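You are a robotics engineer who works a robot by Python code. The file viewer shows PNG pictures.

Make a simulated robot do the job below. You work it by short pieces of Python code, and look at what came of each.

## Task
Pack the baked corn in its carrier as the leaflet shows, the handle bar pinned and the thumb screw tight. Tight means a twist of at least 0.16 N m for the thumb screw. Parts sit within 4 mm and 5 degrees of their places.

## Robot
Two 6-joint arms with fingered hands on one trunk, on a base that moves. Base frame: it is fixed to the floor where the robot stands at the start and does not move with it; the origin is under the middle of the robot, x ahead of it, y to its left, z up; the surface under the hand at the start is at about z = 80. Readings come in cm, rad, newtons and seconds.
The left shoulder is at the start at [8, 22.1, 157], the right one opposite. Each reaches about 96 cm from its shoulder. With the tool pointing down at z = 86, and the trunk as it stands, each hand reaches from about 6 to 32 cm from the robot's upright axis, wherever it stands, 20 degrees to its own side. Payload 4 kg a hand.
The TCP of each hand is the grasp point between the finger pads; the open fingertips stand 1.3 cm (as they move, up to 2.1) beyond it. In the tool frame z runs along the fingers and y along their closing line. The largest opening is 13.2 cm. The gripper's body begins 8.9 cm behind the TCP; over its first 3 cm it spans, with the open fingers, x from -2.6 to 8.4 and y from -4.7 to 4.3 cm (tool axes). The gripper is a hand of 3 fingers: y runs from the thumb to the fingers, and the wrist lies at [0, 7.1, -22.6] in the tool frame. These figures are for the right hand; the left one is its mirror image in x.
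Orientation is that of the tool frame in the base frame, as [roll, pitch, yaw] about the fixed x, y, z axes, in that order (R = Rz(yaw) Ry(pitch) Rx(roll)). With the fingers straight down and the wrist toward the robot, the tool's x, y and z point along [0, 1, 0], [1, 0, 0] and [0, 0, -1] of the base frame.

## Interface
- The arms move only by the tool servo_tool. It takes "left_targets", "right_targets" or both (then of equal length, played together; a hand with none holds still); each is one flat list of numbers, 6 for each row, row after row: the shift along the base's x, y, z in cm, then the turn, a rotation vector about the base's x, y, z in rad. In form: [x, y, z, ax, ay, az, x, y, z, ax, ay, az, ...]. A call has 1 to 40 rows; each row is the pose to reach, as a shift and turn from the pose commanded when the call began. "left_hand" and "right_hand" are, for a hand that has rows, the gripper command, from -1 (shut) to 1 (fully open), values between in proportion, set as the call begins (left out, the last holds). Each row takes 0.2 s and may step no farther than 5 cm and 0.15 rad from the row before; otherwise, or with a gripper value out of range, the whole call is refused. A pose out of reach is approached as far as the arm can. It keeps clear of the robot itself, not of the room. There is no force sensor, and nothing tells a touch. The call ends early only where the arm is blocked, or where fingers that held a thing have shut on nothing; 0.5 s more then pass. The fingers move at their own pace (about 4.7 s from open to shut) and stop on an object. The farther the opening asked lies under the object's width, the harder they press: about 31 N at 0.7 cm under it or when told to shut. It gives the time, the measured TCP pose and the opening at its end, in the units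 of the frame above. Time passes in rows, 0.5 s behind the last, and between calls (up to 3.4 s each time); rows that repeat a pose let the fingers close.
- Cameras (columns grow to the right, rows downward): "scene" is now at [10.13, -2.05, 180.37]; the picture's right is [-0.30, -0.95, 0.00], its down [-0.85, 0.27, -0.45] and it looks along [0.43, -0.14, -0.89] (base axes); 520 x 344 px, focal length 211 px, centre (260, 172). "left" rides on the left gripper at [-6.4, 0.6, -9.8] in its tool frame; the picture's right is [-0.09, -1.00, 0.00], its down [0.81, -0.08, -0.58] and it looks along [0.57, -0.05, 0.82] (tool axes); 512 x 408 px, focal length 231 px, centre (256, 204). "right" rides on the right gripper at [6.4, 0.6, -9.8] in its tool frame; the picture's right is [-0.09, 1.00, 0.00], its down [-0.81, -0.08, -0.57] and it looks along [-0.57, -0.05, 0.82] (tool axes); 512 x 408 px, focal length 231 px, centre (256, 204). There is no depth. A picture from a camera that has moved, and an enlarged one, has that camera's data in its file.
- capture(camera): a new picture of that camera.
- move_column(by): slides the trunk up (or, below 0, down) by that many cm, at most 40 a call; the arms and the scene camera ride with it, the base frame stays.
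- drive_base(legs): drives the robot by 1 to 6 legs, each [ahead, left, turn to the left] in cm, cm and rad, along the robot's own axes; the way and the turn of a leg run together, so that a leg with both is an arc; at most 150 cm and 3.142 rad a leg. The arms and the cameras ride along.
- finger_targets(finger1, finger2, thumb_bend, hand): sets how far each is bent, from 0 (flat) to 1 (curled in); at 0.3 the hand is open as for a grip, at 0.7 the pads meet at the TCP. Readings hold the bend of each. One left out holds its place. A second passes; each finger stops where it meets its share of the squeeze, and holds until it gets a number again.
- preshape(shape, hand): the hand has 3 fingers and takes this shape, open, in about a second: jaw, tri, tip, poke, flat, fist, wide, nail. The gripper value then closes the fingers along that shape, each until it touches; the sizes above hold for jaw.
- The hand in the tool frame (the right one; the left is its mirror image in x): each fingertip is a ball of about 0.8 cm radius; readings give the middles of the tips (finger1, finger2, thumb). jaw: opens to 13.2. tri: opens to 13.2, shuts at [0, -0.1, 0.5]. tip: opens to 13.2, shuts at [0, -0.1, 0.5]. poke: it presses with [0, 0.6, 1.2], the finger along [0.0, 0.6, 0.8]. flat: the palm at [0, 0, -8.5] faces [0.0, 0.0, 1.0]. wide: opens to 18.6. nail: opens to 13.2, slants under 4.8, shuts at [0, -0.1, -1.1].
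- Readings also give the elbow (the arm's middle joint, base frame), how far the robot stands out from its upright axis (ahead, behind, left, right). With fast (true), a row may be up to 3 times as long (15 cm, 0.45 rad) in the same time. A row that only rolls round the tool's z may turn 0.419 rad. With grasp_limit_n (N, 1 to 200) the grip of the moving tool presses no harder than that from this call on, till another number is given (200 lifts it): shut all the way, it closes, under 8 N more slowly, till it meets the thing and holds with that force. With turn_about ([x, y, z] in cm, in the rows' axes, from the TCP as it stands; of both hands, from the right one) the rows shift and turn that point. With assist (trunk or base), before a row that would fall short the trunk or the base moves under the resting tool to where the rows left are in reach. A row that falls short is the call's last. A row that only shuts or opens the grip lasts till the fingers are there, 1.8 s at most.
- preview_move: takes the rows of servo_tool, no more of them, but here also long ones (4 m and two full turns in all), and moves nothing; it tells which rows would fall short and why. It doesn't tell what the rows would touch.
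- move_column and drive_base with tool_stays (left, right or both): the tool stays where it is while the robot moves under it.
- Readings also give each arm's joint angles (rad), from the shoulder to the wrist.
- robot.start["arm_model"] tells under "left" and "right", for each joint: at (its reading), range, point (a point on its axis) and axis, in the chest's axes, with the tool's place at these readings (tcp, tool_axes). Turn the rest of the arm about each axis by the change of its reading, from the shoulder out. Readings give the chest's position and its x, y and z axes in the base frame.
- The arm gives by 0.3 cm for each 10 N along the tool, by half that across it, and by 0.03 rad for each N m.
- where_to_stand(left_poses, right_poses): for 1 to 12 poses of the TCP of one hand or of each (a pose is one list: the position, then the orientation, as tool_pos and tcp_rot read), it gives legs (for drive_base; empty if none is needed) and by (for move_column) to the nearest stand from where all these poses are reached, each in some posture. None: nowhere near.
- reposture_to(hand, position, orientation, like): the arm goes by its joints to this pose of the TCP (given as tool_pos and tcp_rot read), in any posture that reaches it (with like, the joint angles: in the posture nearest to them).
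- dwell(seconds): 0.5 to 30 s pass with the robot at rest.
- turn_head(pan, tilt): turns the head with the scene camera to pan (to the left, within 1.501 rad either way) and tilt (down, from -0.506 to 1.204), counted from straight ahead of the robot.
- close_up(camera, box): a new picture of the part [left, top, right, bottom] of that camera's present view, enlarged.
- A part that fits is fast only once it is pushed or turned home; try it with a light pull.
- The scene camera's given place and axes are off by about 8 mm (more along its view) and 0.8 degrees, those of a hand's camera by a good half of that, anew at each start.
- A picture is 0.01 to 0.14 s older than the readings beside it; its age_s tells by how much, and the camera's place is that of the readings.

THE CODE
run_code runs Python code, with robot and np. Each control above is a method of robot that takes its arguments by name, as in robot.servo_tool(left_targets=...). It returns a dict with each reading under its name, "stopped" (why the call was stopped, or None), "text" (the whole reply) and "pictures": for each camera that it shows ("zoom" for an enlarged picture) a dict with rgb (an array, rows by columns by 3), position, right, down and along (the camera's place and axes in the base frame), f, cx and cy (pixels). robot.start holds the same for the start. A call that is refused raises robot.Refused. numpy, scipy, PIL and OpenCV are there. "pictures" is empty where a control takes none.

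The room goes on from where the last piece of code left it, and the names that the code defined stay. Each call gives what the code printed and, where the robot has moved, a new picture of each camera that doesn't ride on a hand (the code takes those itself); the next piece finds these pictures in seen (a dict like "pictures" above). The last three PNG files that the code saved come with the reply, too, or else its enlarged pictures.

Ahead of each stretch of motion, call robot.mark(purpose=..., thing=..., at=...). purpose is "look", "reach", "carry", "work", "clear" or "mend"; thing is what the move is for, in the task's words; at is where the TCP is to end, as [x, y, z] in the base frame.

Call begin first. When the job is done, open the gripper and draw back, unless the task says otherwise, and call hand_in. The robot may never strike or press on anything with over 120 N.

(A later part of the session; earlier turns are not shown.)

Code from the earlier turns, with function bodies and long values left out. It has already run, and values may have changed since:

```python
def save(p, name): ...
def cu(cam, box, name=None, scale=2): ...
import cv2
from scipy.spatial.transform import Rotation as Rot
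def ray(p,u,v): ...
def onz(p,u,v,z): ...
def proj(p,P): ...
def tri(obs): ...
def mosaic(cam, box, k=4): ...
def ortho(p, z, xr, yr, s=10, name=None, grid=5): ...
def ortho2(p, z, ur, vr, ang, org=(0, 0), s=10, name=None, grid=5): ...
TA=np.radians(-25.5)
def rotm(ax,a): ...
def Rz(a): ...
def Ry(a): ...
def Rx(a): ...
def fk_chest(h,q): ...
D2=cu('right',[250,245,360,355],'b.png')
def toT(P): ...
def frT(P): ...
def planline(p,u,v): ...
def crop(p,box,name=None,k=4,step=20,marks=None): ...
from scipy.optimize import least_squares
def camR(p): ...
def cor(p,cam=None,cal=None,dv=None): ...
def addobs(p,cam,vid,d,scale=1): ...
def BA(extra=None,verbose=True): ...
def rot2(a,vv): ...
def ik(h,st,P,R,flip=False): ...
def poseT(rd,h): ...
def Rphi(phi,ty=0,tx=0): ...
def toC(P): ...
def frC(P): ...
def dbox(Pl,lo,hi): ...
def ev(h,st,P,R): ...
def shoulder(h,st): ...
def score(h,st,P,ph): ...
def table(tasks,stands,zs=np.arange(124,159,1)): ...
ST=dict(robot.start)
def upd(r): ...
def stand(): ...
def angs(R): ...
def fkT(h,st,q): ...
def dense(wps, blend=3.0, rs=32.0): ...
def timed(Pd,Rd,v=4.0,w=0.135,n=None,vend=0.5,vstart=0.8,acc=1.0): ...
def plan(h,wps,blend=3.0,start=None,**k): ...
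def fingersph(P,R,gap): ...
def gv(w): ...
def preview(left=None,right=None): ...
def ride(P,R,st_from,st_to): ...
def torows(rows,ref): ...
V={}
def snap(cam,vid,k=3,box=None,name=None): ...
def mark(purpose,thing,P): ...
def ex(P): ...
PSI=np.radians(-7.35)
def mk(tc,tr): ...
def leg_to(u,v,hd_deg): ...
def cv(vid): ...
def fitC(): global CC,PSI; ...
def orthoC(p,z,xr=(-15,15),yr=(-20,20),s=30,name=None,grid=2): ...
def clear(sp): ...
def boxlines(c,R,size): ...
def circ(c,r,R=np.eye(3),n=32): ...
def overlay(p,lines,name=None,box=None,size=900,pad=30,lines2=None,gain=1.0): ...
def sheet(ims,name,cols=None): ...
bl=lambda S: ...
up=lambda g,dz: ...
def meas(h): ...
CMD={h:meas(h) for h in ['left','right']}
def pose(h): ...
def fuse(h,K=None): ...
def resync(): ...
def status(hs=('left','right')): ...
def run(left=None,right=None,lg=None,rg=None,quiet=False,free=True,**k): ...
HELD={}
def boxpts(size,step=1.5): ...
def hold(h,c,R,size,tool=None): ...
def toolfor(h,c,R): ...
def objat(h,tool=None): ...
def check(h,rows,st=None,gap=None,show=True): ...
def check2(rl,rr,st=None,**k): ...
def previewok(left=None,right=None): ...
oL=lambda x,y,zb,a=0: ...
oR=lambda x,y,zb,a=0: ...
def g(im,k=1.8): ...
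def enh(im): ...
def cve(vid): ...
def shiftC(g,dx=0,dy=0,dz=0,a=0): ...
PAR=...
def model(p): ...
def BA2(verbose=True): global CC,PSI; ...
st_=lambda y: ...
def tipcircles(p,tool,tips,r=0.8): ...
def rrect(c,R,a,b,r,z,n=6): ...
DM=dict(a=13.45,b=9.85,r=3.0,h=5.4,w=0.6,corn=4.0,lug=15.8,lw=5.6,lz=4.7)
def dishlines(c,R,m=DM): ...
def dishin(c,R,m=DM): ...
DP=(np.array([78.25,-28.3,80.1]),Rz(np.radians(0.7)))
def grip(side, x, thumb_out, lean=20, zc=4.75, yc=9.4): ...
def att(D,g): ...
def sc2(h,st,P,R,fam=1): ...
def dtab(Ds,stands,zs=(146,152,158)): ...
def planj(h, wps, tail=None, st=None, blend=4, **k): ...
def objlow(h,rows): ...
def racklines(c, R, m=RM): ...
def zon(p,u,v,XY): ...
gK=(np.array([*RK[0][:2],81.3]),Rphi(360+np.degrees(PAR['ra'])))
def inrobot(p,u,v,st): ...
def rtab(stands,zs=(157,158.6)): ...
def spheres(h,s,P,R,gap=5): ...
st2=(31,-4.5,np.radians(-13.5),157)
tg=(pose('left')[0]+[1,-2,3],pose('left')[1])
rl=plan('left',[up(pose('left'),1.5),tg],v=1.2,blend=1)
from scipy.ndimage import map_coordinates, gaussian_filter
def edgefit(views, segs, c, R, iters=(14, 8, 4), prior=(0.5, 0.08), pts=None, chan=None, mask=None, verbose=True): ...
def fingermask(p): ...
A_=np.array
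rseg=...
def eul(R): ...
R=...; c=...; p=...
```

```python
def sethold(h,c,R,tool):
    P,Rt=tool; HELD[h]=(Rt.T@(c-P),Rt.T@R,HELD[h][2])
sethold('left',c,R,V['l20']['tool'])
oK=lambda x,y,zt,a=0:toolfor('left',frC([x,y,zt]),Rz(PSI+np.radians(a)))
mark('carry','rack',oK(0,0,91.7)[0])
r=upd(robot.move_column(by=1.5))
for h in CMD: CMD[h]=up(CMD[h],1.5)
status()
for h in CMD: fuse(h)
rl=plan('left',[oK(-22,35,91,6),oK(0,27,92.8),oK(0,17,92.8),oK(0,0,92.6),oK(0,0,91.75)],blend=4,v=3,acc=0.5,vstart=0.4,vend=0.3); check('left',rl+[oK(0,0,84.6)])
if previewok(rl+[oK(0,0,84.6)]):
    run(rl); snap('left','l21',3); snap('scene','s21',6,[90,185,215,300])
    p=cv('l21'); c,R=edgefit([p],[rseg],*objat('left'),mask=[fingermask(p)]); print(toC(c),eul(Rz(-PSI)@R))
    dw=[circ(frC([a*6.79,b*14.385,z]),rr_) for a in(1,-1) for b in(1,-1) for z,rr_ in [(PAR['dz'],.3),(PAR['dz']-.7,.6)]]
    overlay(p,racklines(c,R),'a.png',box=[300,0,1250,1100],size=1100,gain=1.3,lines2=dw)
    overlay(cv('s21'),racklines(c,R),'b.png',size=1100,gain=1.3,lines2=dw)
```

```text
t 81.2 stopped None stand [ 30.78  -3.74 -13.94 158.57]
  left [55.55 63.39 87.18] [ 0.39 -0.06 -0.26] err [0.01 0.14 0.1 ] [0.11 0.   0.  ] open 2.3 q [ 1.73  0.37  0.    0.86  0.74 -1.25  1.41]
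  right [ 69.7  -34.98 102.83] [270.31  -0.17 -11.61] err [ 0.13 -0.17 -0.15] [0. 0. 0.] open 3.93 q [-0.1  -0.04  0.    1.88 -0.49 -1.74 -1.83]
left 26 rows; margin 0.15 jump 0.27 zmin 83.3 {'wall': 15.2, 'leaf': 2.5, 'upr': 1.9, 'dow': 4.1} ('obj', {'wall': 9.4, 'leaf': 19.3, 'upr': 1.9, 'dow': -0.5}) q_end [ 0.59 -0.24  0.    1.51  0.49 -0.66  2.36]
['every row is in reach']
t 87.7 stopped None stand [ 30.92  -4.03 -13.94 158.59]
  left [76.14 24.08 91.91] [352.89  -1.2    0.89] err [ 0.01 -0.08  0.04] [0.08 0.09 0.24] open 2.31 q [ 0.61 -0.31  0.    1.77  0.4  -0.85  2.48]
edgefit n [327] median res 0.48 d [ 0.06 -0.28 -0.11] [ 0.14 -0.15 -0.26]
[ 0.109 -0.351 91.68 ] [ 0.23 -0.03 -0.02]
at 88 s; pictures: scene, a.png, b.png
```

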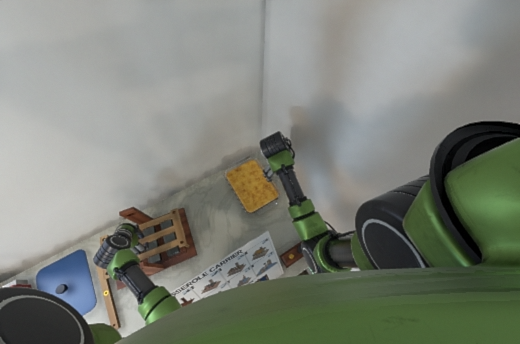

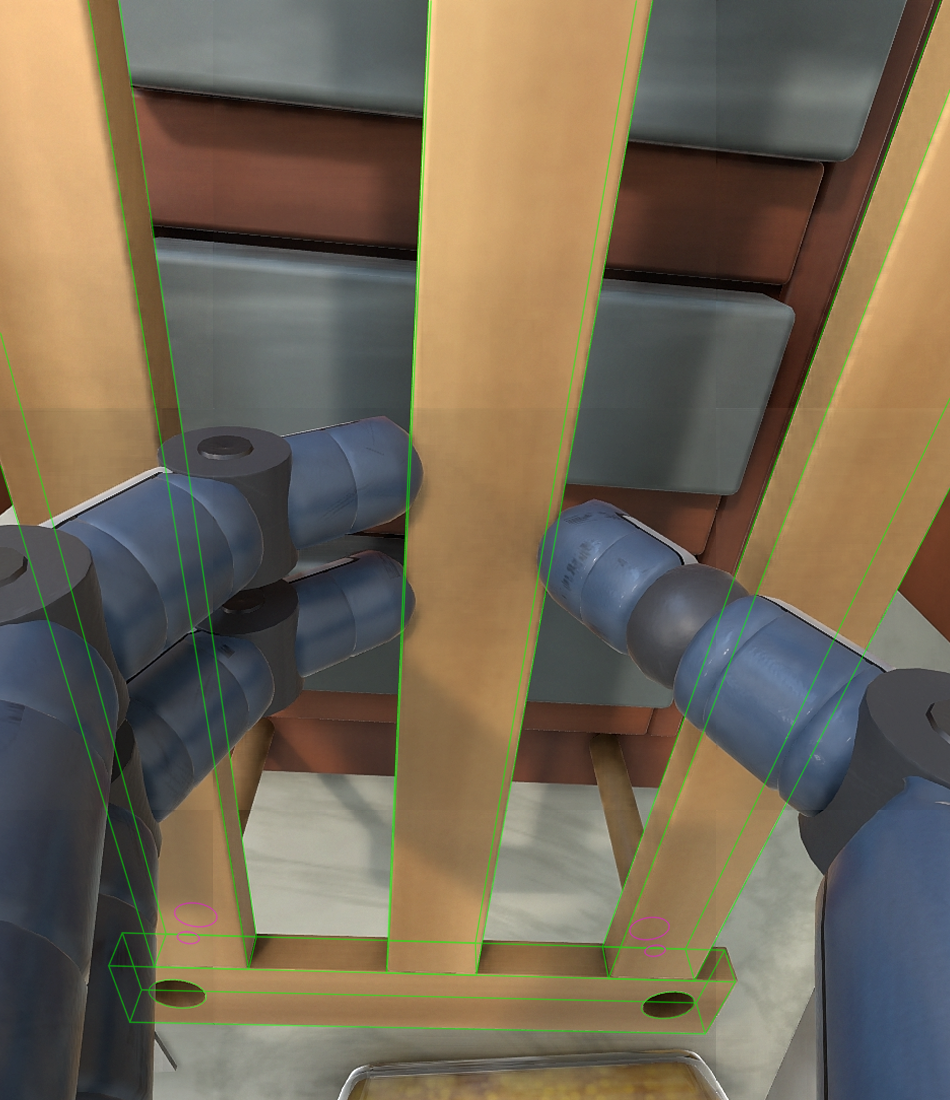

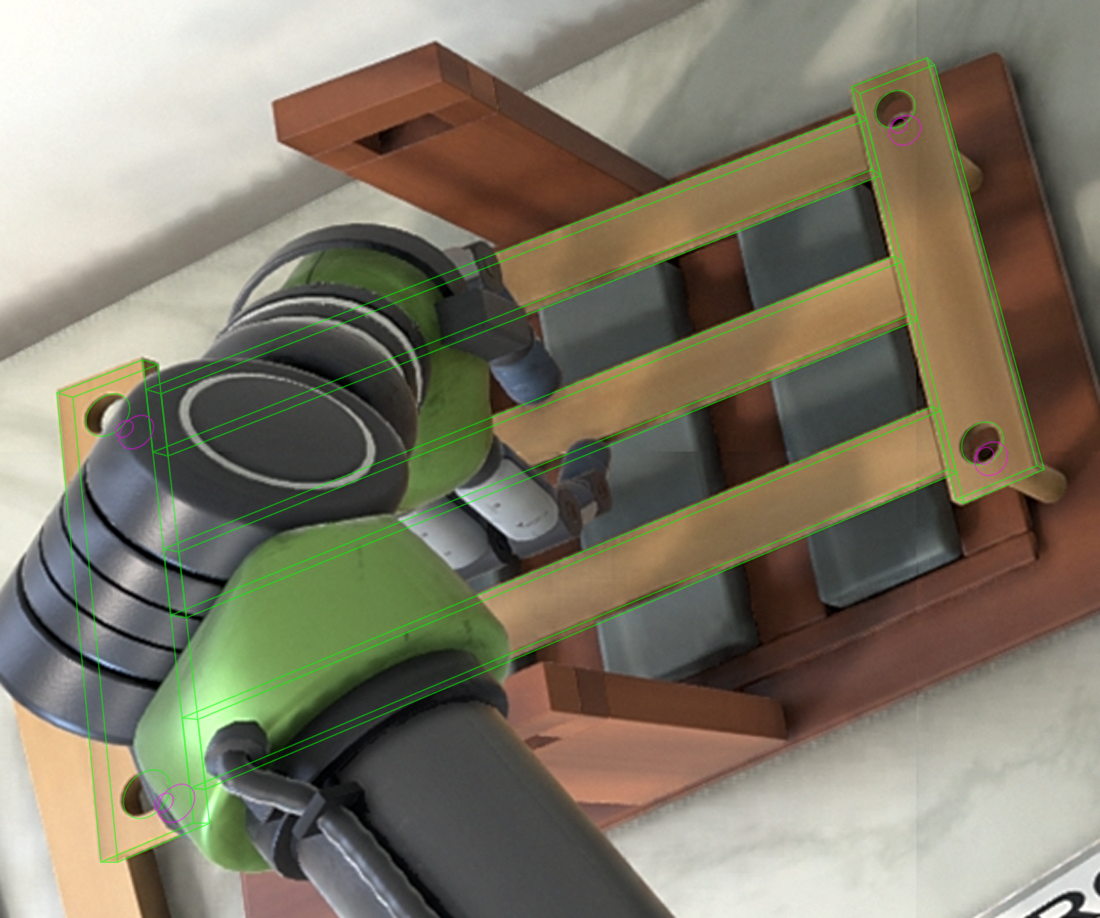

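```python
def carlines(local=False):
    p=PAR; L=[]; I=np.eye(3)
    for s in(1,-1):
        xm=s*(p['ui']+p['uo'])/2; t=p['uo']-p['ui']
        L+=boxlines([xm,0,(81.6+p['uz'])/2],I,(t,2*p['uw'],p['uz']-81.6))+boxlines([xm,0,(p['sb']+p['st'])/2],I,(t,2*p['sw'],p['st']-p['sb']))
        for q in(1,-1): L+=[circ([s*p['dx'],q*p['dy'],z],r) for z,r in[(81.6,.6),(p['dz']-.7,.6),(p['dz'],.3)]]
    L.append(A_([[11.81,16.85,81.6],[11.81,-16.85,81.6],[-11.81,-16.85,81.6],[-11.81,16.85,81.6],[11.81,16.85,81.6]]))
    return L if local else [frC(l) for l in L]
overlay(cv('s21'),carlines(),'a.png',size=1300,gain=1.3)
overlay(cv('l21'),carlines(),'b.png',box=[400,550,1200,1100],size=1100,gain=1.3,lines2=[frC(A_([[-8.12,y,82.1],[8.12,y,82.1],[8.12,y-2.7,82.1]])) for y in(-2.63,-10.63,-13.3)]);
```

```text
at 88 s; pictures: a.png, b.png
```

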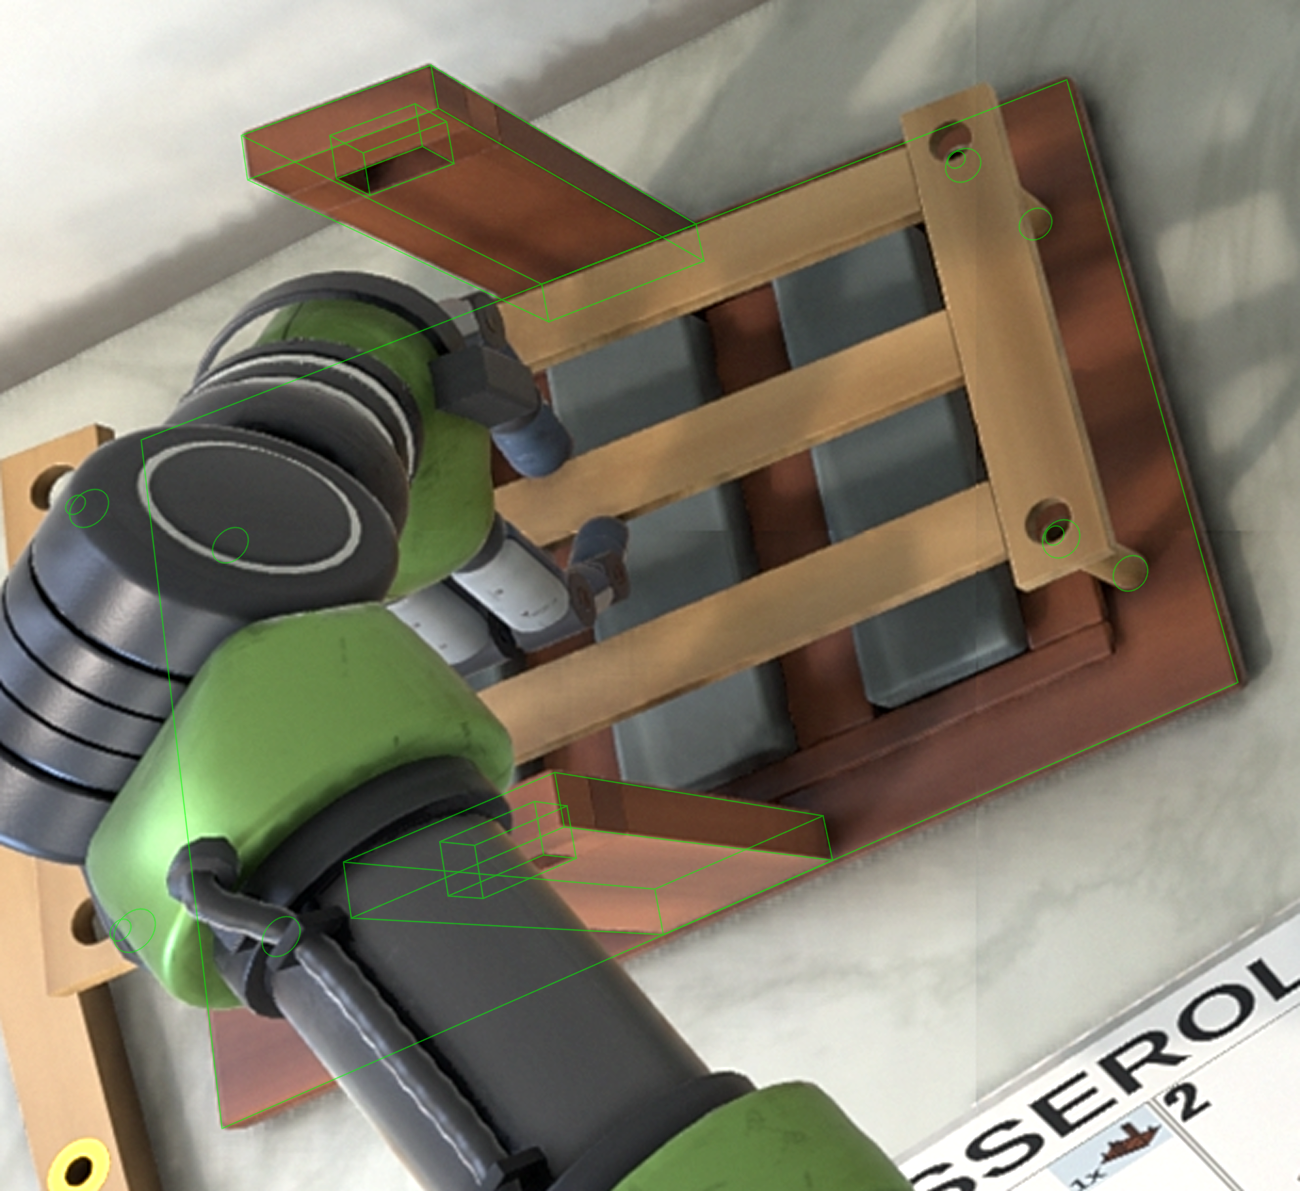

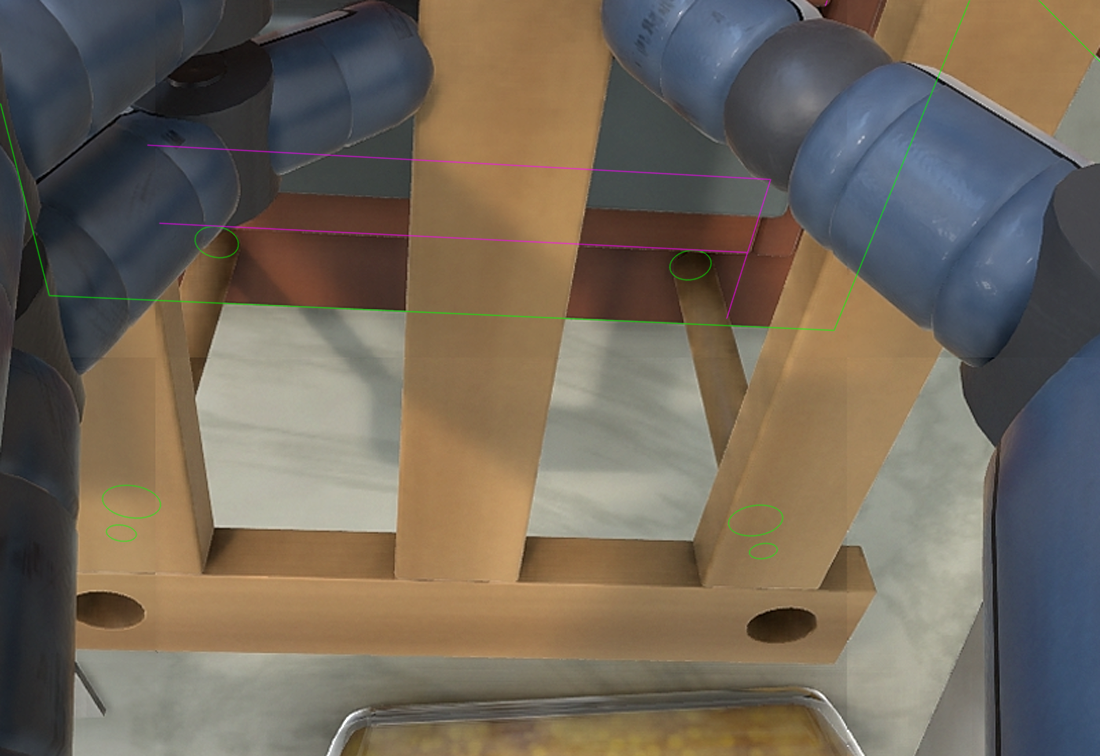

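```python
sethold('left',c,R,V['l21']['tool'])
p0=pose('left')
run([shiftC(p0,-.05,.2,-.1),shiftC(p0,-.08,.33,-.3),shiftC(p0,-.08,.33,-.6),shiftC(p0,-.08,.33,-.9),shiftC(p0,-.08,.33,-1.2),shiftC(p0,-.08,.33,-1.5)],free=False)
snap('left','l22',3); snap('scene','s22',6,[90,185,215,300])
p=cv('l22'); c,R=edgefit([p],[rseg],*objat('left'),mask=[fingermask(p)]); print(toC(c),eul(Rz(-PSI)@R))
overlay(cv('s22'),racklines(c,R)[:1],'b.png',box=[0,80,700,620],size=1300,gain=1.3);
```

```text
t 89.3 stopped None stand [ 30.95  -4.04 -13.95 158.59]
  left [75.82 24.28 90.42] [352.89  -1.2    0.89] err [-0.28 -0.19  0.04] [0.05 0.06 0.16] open 2.31 q [ 0.62 -0.3   0.    1.73  0.43 -0.82  2.44]
edgefit n [326] median res 0.46 d [0.21 0.11 0.08] [-0.3  -0.13 -0.08]
[-0.024 -0.107 90.293] [-0.02 -0.12  0.06]
at 89 s; pictures: scene, b.png
```

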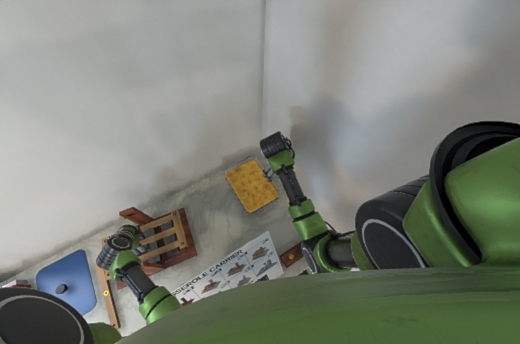

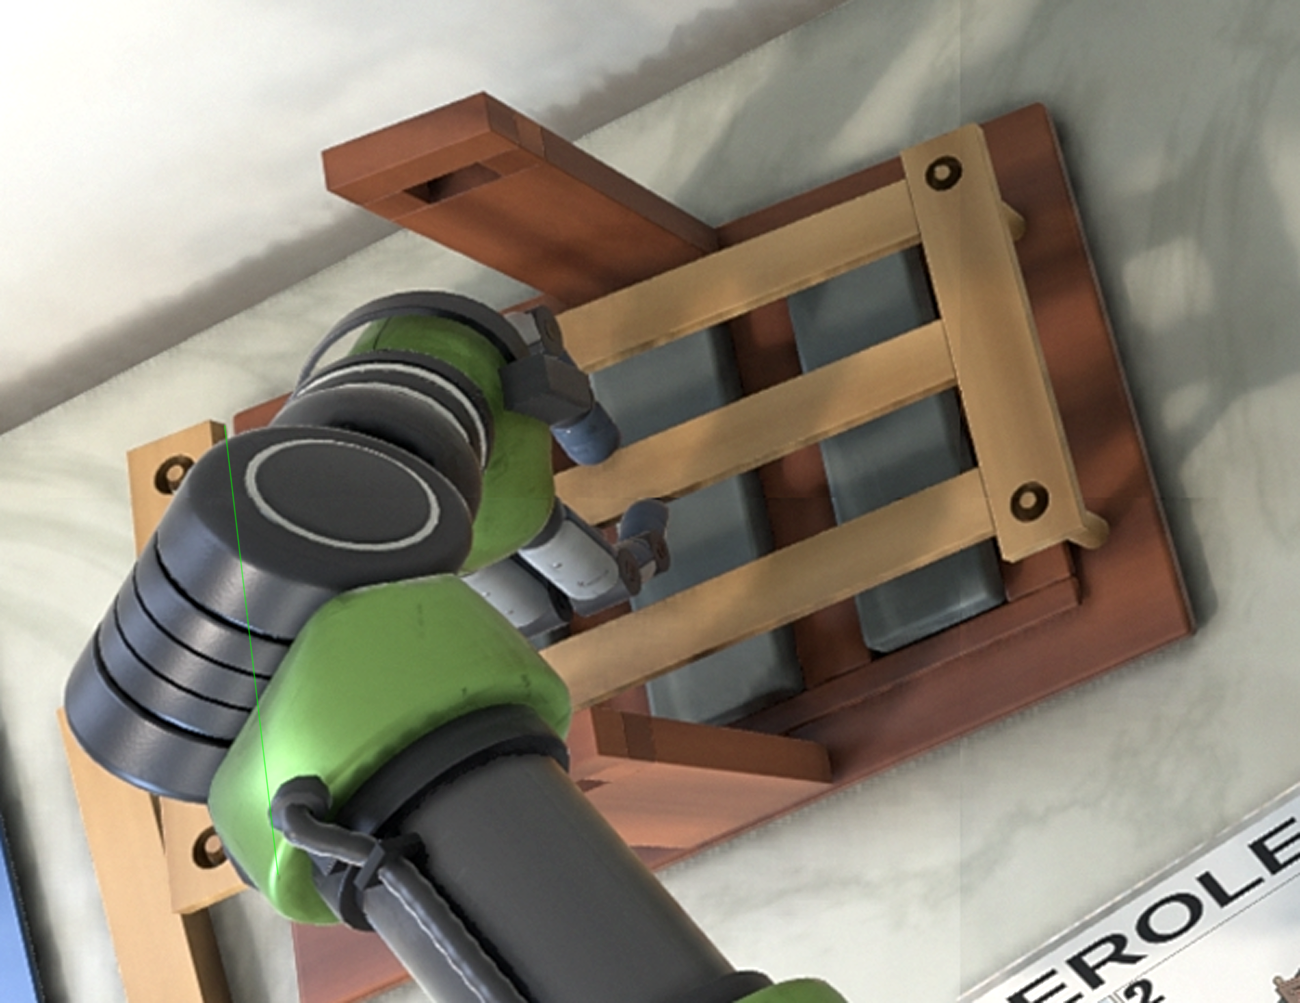

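```python
p0=pose('left')
run(plan('left',[shiftC(p0,0,.04,-5.65)],v=1.0,vend=0.25,vstart=0.4,acc=0.3),free=False)
snap('left','l23',3); snap('scene','s23',6,[90,185,215,300])
p=cv('l23'); c,R=edgefit([p],[rseg],*objat('left'),mask=[fingermask(p)]); print(toC(c),eul(Rz(-PSI)@R))
sheet([overlay(p,racklines(c,R),box=[300,0,1250,1224],size=800,gain=1.3),overlay(cv('s23'),racklines(c,R),size=900,gain=1.3)],'a.png')
```

```text
t 91.3 stopped None stand [ 30.88  -4.05 -13.94 158.6 ]
  left [76.02 24.61 85.06] [352.89  -1.2    0.89] err [-0.09  0.11  0.33] [0.05 0.06 0.16] open 2.31 q [ 0.62 -0.25  0.    1.52  0.5  -0.67  2.33]
edgefit n [306] median res 0.40 d [-0.01 -0.09 -0.01] [-0.17 -0.11 -0.11]
[-0.065  0.021 84.845] [ 0.11 -0.09  0.03]
at 91 s; pictures: scene, a.png
```

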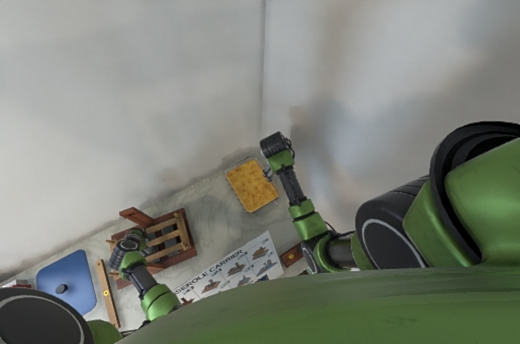

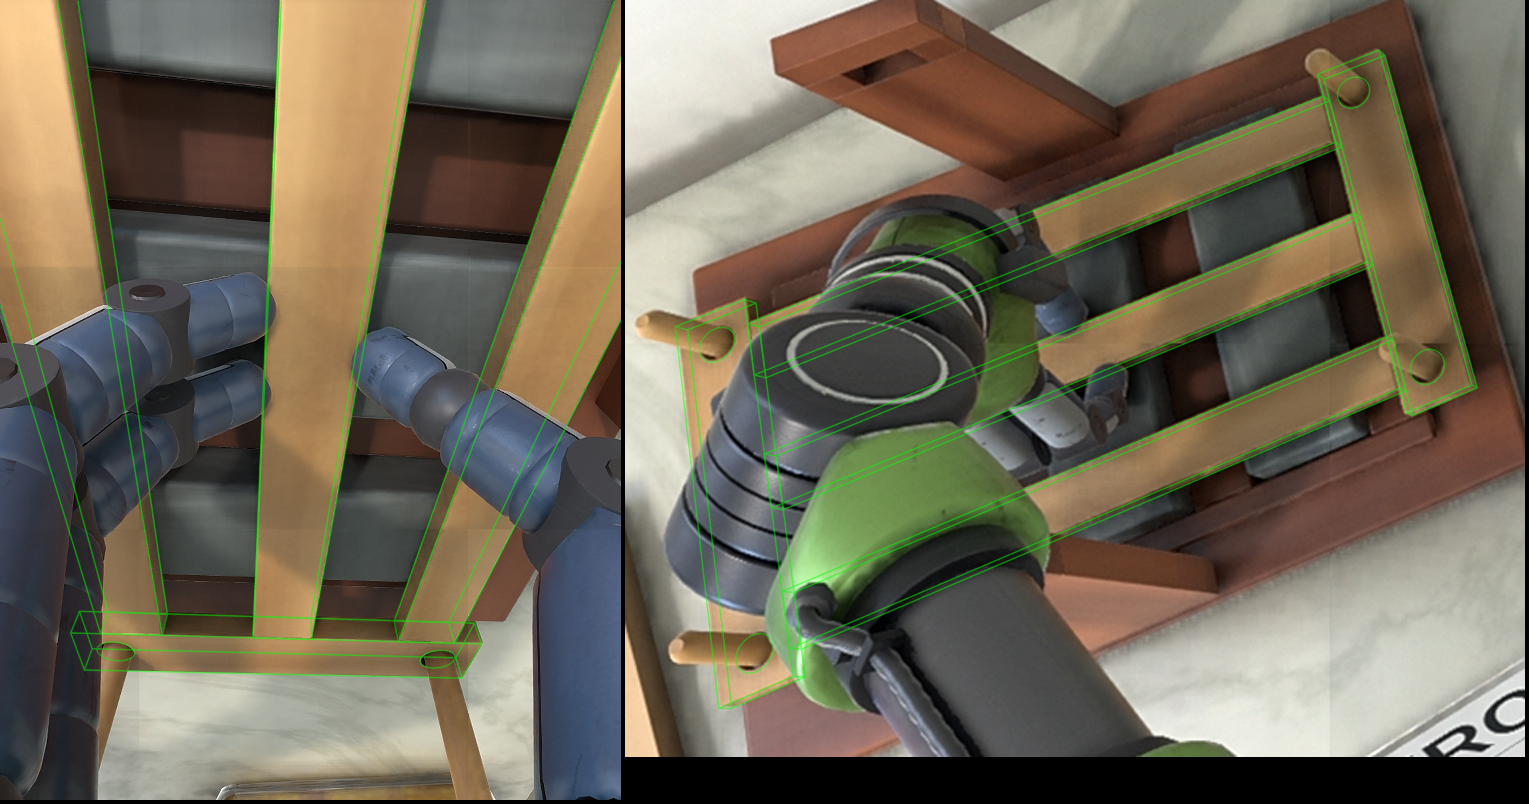

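```python
HELD.clear(); a=up(pose('left'),0.35)
gL=grip(1,8.3,False,lean=18); hL=att(DP,gL); hL=(hL[0]+[0,1,12],hL[1])
r1=[a]*2; CMD_=CMD['left']; CMD['left']=a
rl=r1+planj('left',[up(a,4),shiftC(a,0,-9,10),(np.array([80,-3,98.]),Rphi(310,0,8)),hL],v=4); CMD['left']=CMD_
check2(rl,[pose('right')],gap=4); print(np.array([p for p,_ in rl])[::3])
if previewok(rl):
    mark('reach','dish of baked corn',hL[0]); run(rl,lg=gv(3.6),grasp_limit_n=200)
    snap('left','l24',3,name='a.png'); snap('right','r24',3); snap('scene','s24',6,[90,140,300,300],name='b.png')
```

```text
left 21 rows; margin 0.11 jump 0.18 zmin 83.6 {'wall': 3.9, 'leaf': 2.7, 'upr': 2.3, 'dow': 4.5}  q_end [-0.19  0.23  0.    1.26  0.99 -1.16  1.75]
right 1 rows; margin 0.26 jump 0.00 zmin 101.0 {'wall': 5.4, 'leaf': 12.7, 'upr': 53.6, 'dow': 43.1}  q_end [-0.1  -0.04  0.    1.88 -0.5  -1.74 -1.83]
arm-arm 17.7
[[ 76.106  24.507  85.085]
 [ 76.118  24.174  88.416]
 [ 75.244  15.738  94.715]
 [ 78.62    6.454  96.245]
 [ 80.317  -3.417  97.659]
 [ 83.763 -10.842  96.136]
 [ 85.868 -16.107  96.842]]
['every row is in reach']
t 96.1 stopped None stand [ 30.95  -4.09 -13.94 158.57]
  left [ 86.29 -17.9   97.47] [270.49   0.17  18.14] err [-0.14 -0.24  0.19] [-0.14  0.17 -0.21] open 3.55 q [-0.19  0.23  0.    1.27  1.   -1.16  1.75]
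at 96 s; pictures: scene, a.png, b.png
```

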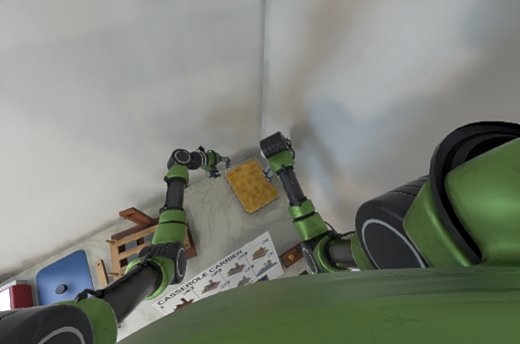

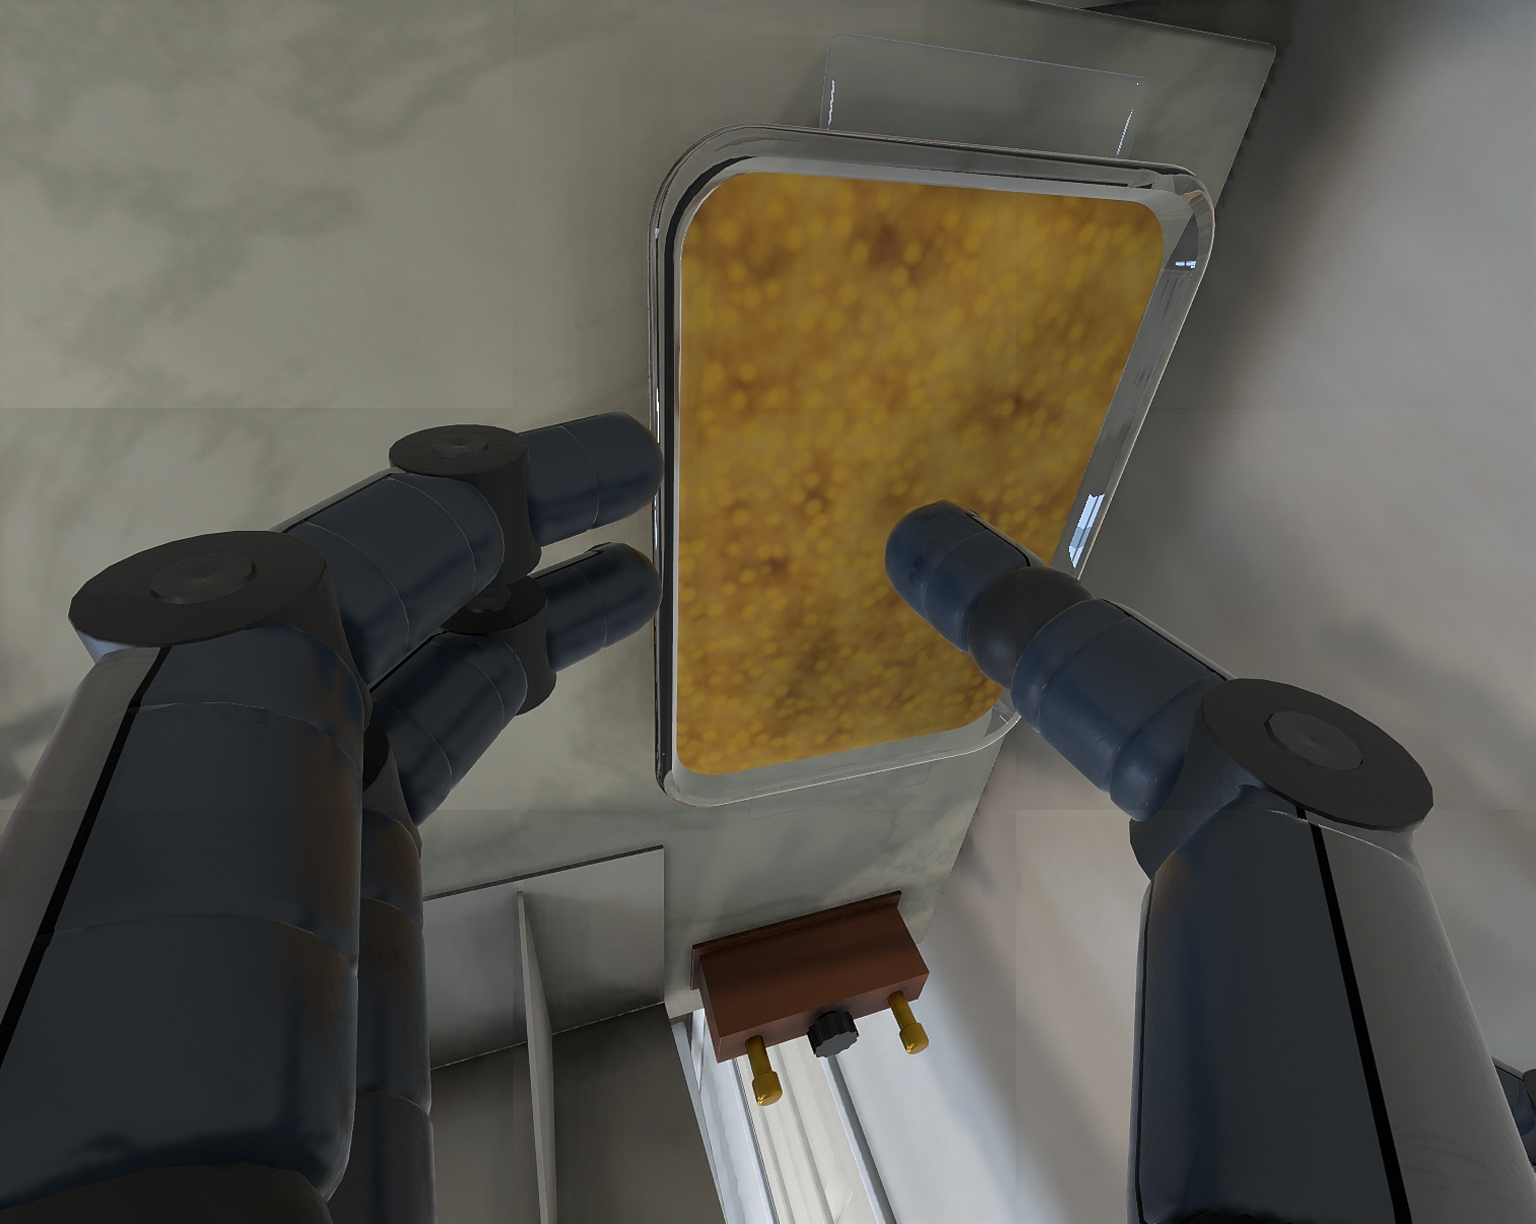

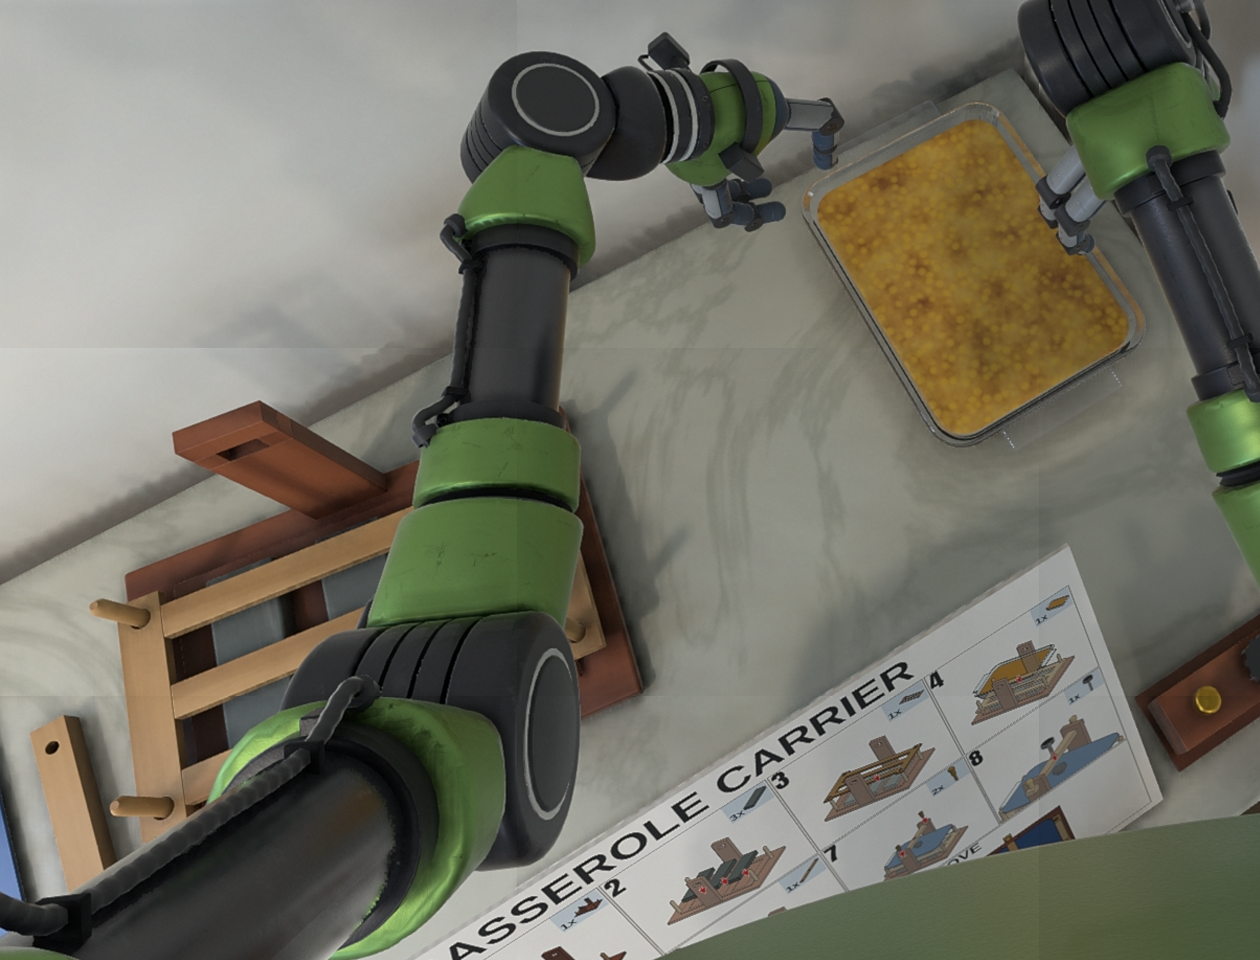

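```python
def hp(im):
    a=im[...,1].astype(np.float32); return gaussian_filter(a,1.5)-gaussian_filter(a,15)
for va,vb in [('l24','r24'),('l24','r8'),('r0','r8'),('r0','l24')]:
    out=[]
    for z in [83.8,84.4]:
        A,B=[hp(ortho2(cv(v),z,(79,89),(-36,-28),TA,s=30,grid=0)) for v in(va,vb)]
        sh,resp=cv2.phaseCorrelate(A,B,cv2.createHanningWindow(A.shape[::-1],cv2.CV_32F)); out.append((z,round(sh[0]/30,2),round(sh[1]/30,2),round(resp,2)))
    print(va,vb,out)
Ls=[planline(cv('r8'),562,780),planline(cv('r8'),547,1150),planline(cor(D2,'right'),245,355),planline(cor(D2,'right'),254,405),planline(cv('s2'),1555,40),planline(cor(seen['scene'],'scene'),264.5,60)]
A=np.zeros((2,2));b=np.zeros(2)
for o,d in Ls:
    d=d/np.linalg.norm(d);M=np.eye(2)-np.outer(d,d);A+=M;b+=M@o
print('corner',np.linalg.solve(A,b))
sheet([ortho2(cve(v),85.5,(60,96),(-41,-15),TA,s=24,grid=1) for v in ['l24','r24','r0']],'a.png')
```

```text
l24 r24 [(83.8, -0.39, -0.71, 0.71), (84.4, 0.17, -0.06, 0.83)]
l24 r8 [(83.8, -0.38, -0.66, 0.72), (84.4, 0.18, 0.0, 0.75)]
r0 r8 [(83.8, -0.84, 0.03, 0.25), (84.4, 0.26, 0.12, 0.79)]
r0 l24 [(83.8, -0.47, 0.79, 0.65), (84.4, 0.03, 0.12, 0.46)]
corner [ 98.755 -46.381]
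at 96 s; pictures: a.png
```

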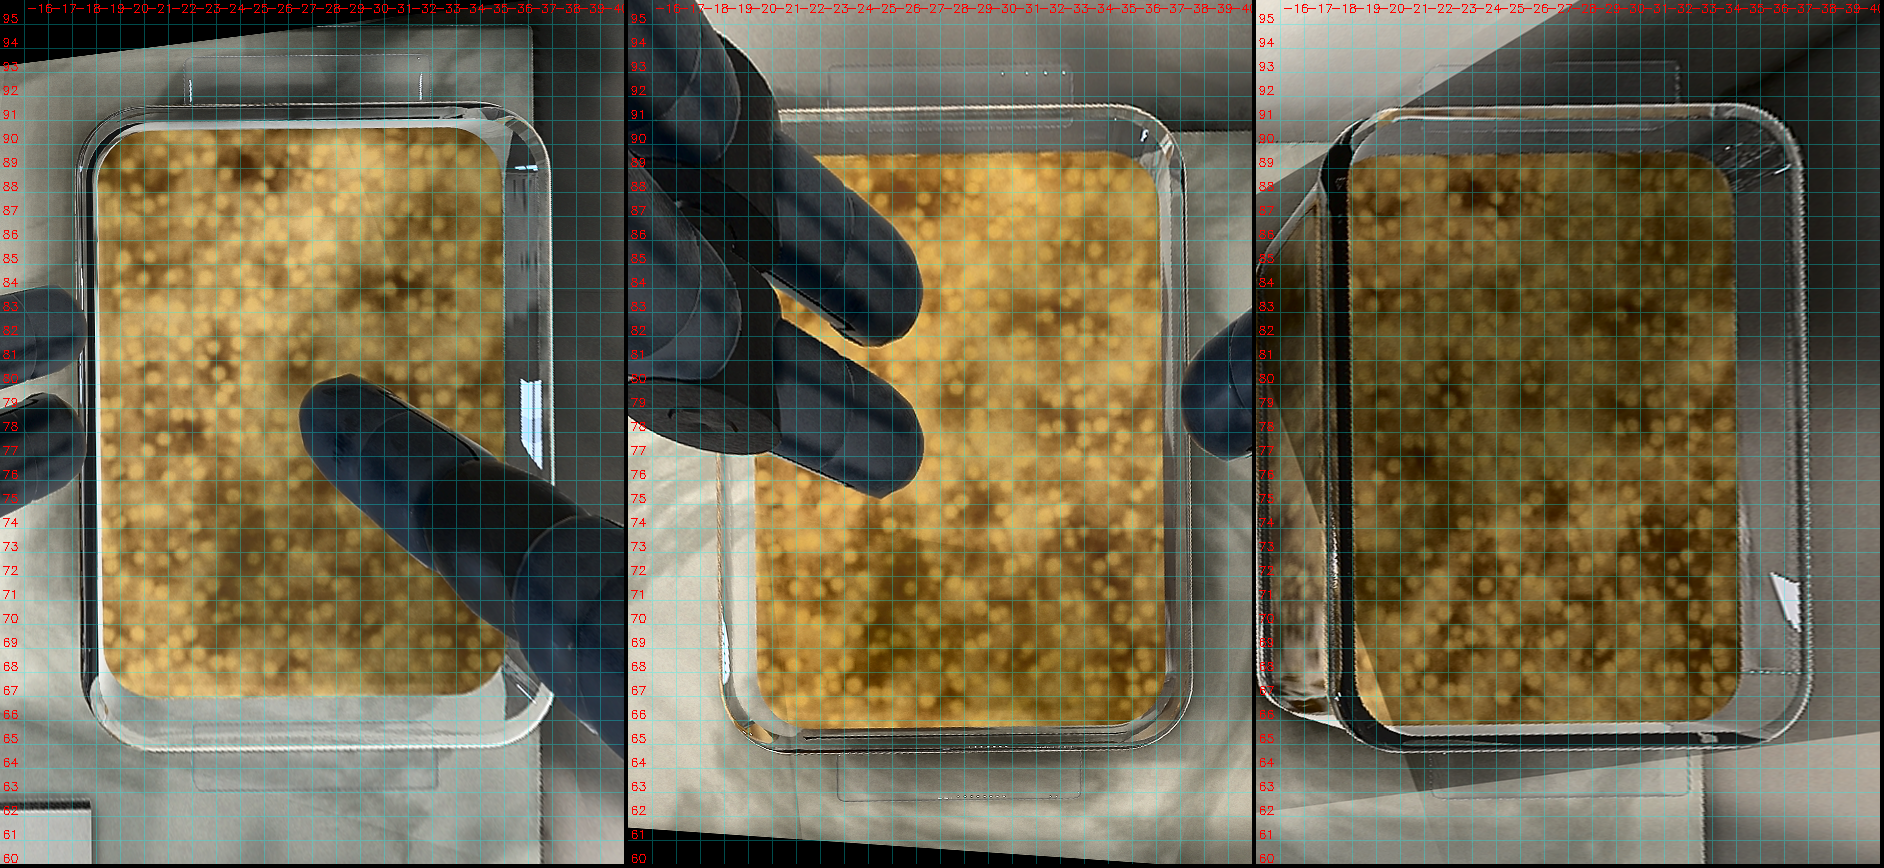

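```python
WALL=[98.7,-46.4]
DP=(np.array([78.2,-28.35,80.27]),Rz(np.radians(0.75))); DM.update(a=13.5,b=10.0,r=3.2,h=5.05,w=1.05,corn=4.03,lug=15.6,lw=5.3,lz=4.5)
gR=grip(-1,-8.3,True,lean=12,zc=4.53,yc=9.57); gL=grip(1,8.3,False,lean=16,zc=4.38,yc=9.43)
DF=(frC([0,0,84.75]),Rz(PSI+np.pi/2))
Dp=lambda u,v,z,a:(np.array([u,v,z],float),Rz(np.radians(a)))
def dishrows(wps,start,**k):
    rows=timed(*dense([start]+wps,k.pop('blend',3),rs=25),**k); return rows,[att(D,gL) for D in rows],[att(D,gR) for D in rows]
dpts=np.concatenate([rrect([0,0,0],np.eye(3),13.5,10,3.2,5.1,8),rrect([0,0,0],np.eye(3),11.6,8.1,2,0,5),[[s*15.6,y,4.5] for s in(1,-1) for y in(-5.3,0,5.3)],[[x,s*10,5.1] for s in(1,-1) for x in np.arange(-10,11,2)],[[x,s*8.1,0] for s in(1,-1) for x in np.arange(-10,11,2)]])
def dcheck(Ds,st):
    check2([att(D,gL) for D in Ds],[att(D,gR) for D in Ds],st,gap=0.6); co={}
    for D in Ds:
        P=D[0]+dpts@D[1].T
        for k,v in clear(np.c_[P,np.zeros(len(P))]).items(): co[k]=min(co.get(k,99),round(float(v),1))
    print('dish',co)
s=stand(); stP=(s[0],s[1],s[2],156.6); stF=(30,3,np.radians(15),156.6)
D1=Dp(78.5,-18,82.5,22); D2=Dp(79,-11,103,45)
rows,_,_=dishrows([up(DP,1.5),D1,Dp(79,-13,95,38),D2],DP,v=2.5,w=0.08); dcheck([DP]+rows,stP)
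D3_=ride(*D2,stP,stF); print('after ride',D3_[0],eul(D3_[1]))
for x in [.33,.66]:
    sx=tuple(np.array(stP)*(1-x)+np.array(stF)*x); dcheck([ride(*D2,stP,sx)],sx)
rows,_,_=dishrows([up(DF,18.2),DF],D3_,v=2.5,w=0.08); dcheck(rows,stF)
```

```text
left 17 rows; margin 0.32 jump 0.16 zmin 83.4 {'wall': 3.8, 'leaf': 2.5, 'upr': 12.8, 'dow': 8.8}  q_end [ 0.06 -0.33  0.    2.24  0.56 -1.1   2.5 ]
right 17 rows; margin 0.33 jump 0.06 zmin 83.6 {'wall': 1.7, 'leaf': 7.0, 'upr': 42.4, 'dow': 33.5}  q_end [-0.36  0.23  0.    1.77 -0.38 -1.67 -2.34]
arm-arm 19.5
dish {'wall': 3.7, 'leaf': 11.9, 'upr': 17.8, 'dow': 10.6}
after ride [ 75.395  20.206 103.   ] [ 0.    0.   73.94]
left 1 rows; margin 0.33 jump 0.00 zmin 106.1 {'wall': 19.4, 'leaf': 11.2, 'upr': 12.9, 'dow': 17.1}  q_end [ 0.06 -0.33  0.    2.24  0.56 -1.1   2.5 ]
right 1 rows; margin 0.33 jump 0.00 zmin 106.4 {'wall': 10.4, 'leaf': 7.2, 'upr': 31.7, 'dow': 26.0}  q_end [-0.36  0.23  0.    1.77 -0.38 -1.67 -2.34]
arm-arm 19.5
dish {'wall': 4.8, 'leaf': 12.9, 'upr': 8.9, 'dow': 13.3}
left 1 rows; margin 0.33 jump 0.00 zmin 106.1 {'wall': 22.9, 'leaf': 13.1, 'upr': 8.3, 'dow': 19.0}  q_end [ 0.06 -0.33  0.    2.24  0.56 -1.1   2.5 ]
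right 1 rows; margin 0.33 jump 0.00 zmin 106.4 {'wall': 9.3, 'leaf': 7.0, 'upr': 21.2, 'dow': 19.1}  q_end [-0.36  0.23  0.    1.77 -0.38 -1.67 -2.34]
arm-arm 19.5
dish {'wall': 6.9, 'leaf': 12.6, 'upr': 3.7, 'dow': 13.0}
left 11 rows; margin 0.32 jump 0.08 zmin 87.9 {'wall': 27.6, 'leaf': 8.2, 'upr': 2.2, 'dow': 4.6}  q_end [ 0.12 -0.33  0.    1.7   0.78 -0.61  2.15]
right 11 rows; margin 0.35 jump 0.09 zmin 88.1 {'wall': 7.5, 'leaf': 7.7, 'upr': 2.2, 'dow': 3.7}  q_end [-0.42  0.36  0.    1.05 -0.39 -1.09 -2.2 ]
arm-arm 19.5
dish {'wall': 10.9, 'leaf': 11.7, 'upr': 0.3, 'dow': 0.3}
at 96 s; pictures: none, as the robot has not moved
```

```python
GL,GR=att(DP,gL),att(DP,gR)
mark('reach','dish of baked corn',GL[0])
r=upd(robot.move_column(by=-2.0))
for h in CMD: CMD[h]=up(CMD[h],-2.0); fuse(h)
rr=plan('right',[(GR[0]+[0,.8,7],GR[1]),up(GR,2.2)],v=3); rl=plan('left',[up(GL,6),up(GL,2.2)],n=len(rr))
check2(rl+[GL],rr+[GR])
D1=Dp(78.5,-19,84,20); rows,a_,b_=dishrows([up(DP,2),D1,Dp(79,-13,95,38),D2],DP,v=2.5,w=0.08); dcheck(rows,stand())
if previewok(rl+[GL]+a_,rr+[GR]+b_):
    run(rl,rr,lg=gv(2.6),rg=gv(2.6))
    snap('left','l25',3); snap('right','r25',3)
    overlay(cv('l25'),dishlines(*DP)[:1],'a.png',box=[300,0,1400,1100],size=1000,gain=1.5,lines2=dishin(*DP))
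    overlay(cv('r25'),dishlines(*DP)[:1],'b.png',box=[200,0,1400,1100],size=1000,gain=1.3,lines2=dishin(*DP))
```

```text
left 9 rows; margin 0.33 jump 0.15 zmin 83.0 {'wall': 3.8, 'leaf': 7.6, 'upr': 17.6, 'dow': 16.1}  q_end [-0.22  0.38  0.    0.74  1.14 -0.94  1.41]
right 9 rows; margin 0.30 jump 0.08 zmin 83.3 {'wall': 1.7, 'leaf': 9.2, 'upr': 53.3, 'dow': 42.7}  q_end [-0.02  0.01  0.    1.37 -0.49 -1.29 -1.69]
arm-arm 17.6
left 15 rows; margin 0.32 jump 0.18 zmin 84.7 {'wall': 3.9, 'leaf': 2.9, 'upr': 13.9, 'dow': 9.8}  q_end [ 0.06 -0.33  0.    2.24  0.56 -1.1   2.49]
right 15 rows; margin 0.33 jump 0.06 zmin 84.9 {'wall': 1.8, 'leaf': 7.6, 'upr': 42.4, 'dow': 33.5}  q_end [-0.37  0.23  0.    1.77 -0.38 -1.67 -2.34]
arm-arm 19.5
dish {'wall': 3.7, 'leaf': 11.9, 'upr': 17.8, 'dow': 10.7}
['every row is in reach']
t 99.1 stopped None stand [ 31.01  -4.18 -13.94 156.61]
  left [ 86.24 -18.81  87.22] [270.66  -0.23  16.13] err [-0.14 -0.12 -0.06] [-0.13 -0.23 -0.09] open 2.45 q [-0.23  0.33  0.    0.89  1.09 -0.98  1.52]
  right [ 69.85 -38.16  87.42] [270.94   0.06 -11.89] err [-0.18 -0.03 -0.02] [-0.11  0.06  0.19] open 2.53 q [-0.02 -0.01  0.    1.46 -0.49 -1.35 -1.73]
at 99 s; pictures: scene, a.png, b.png
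```

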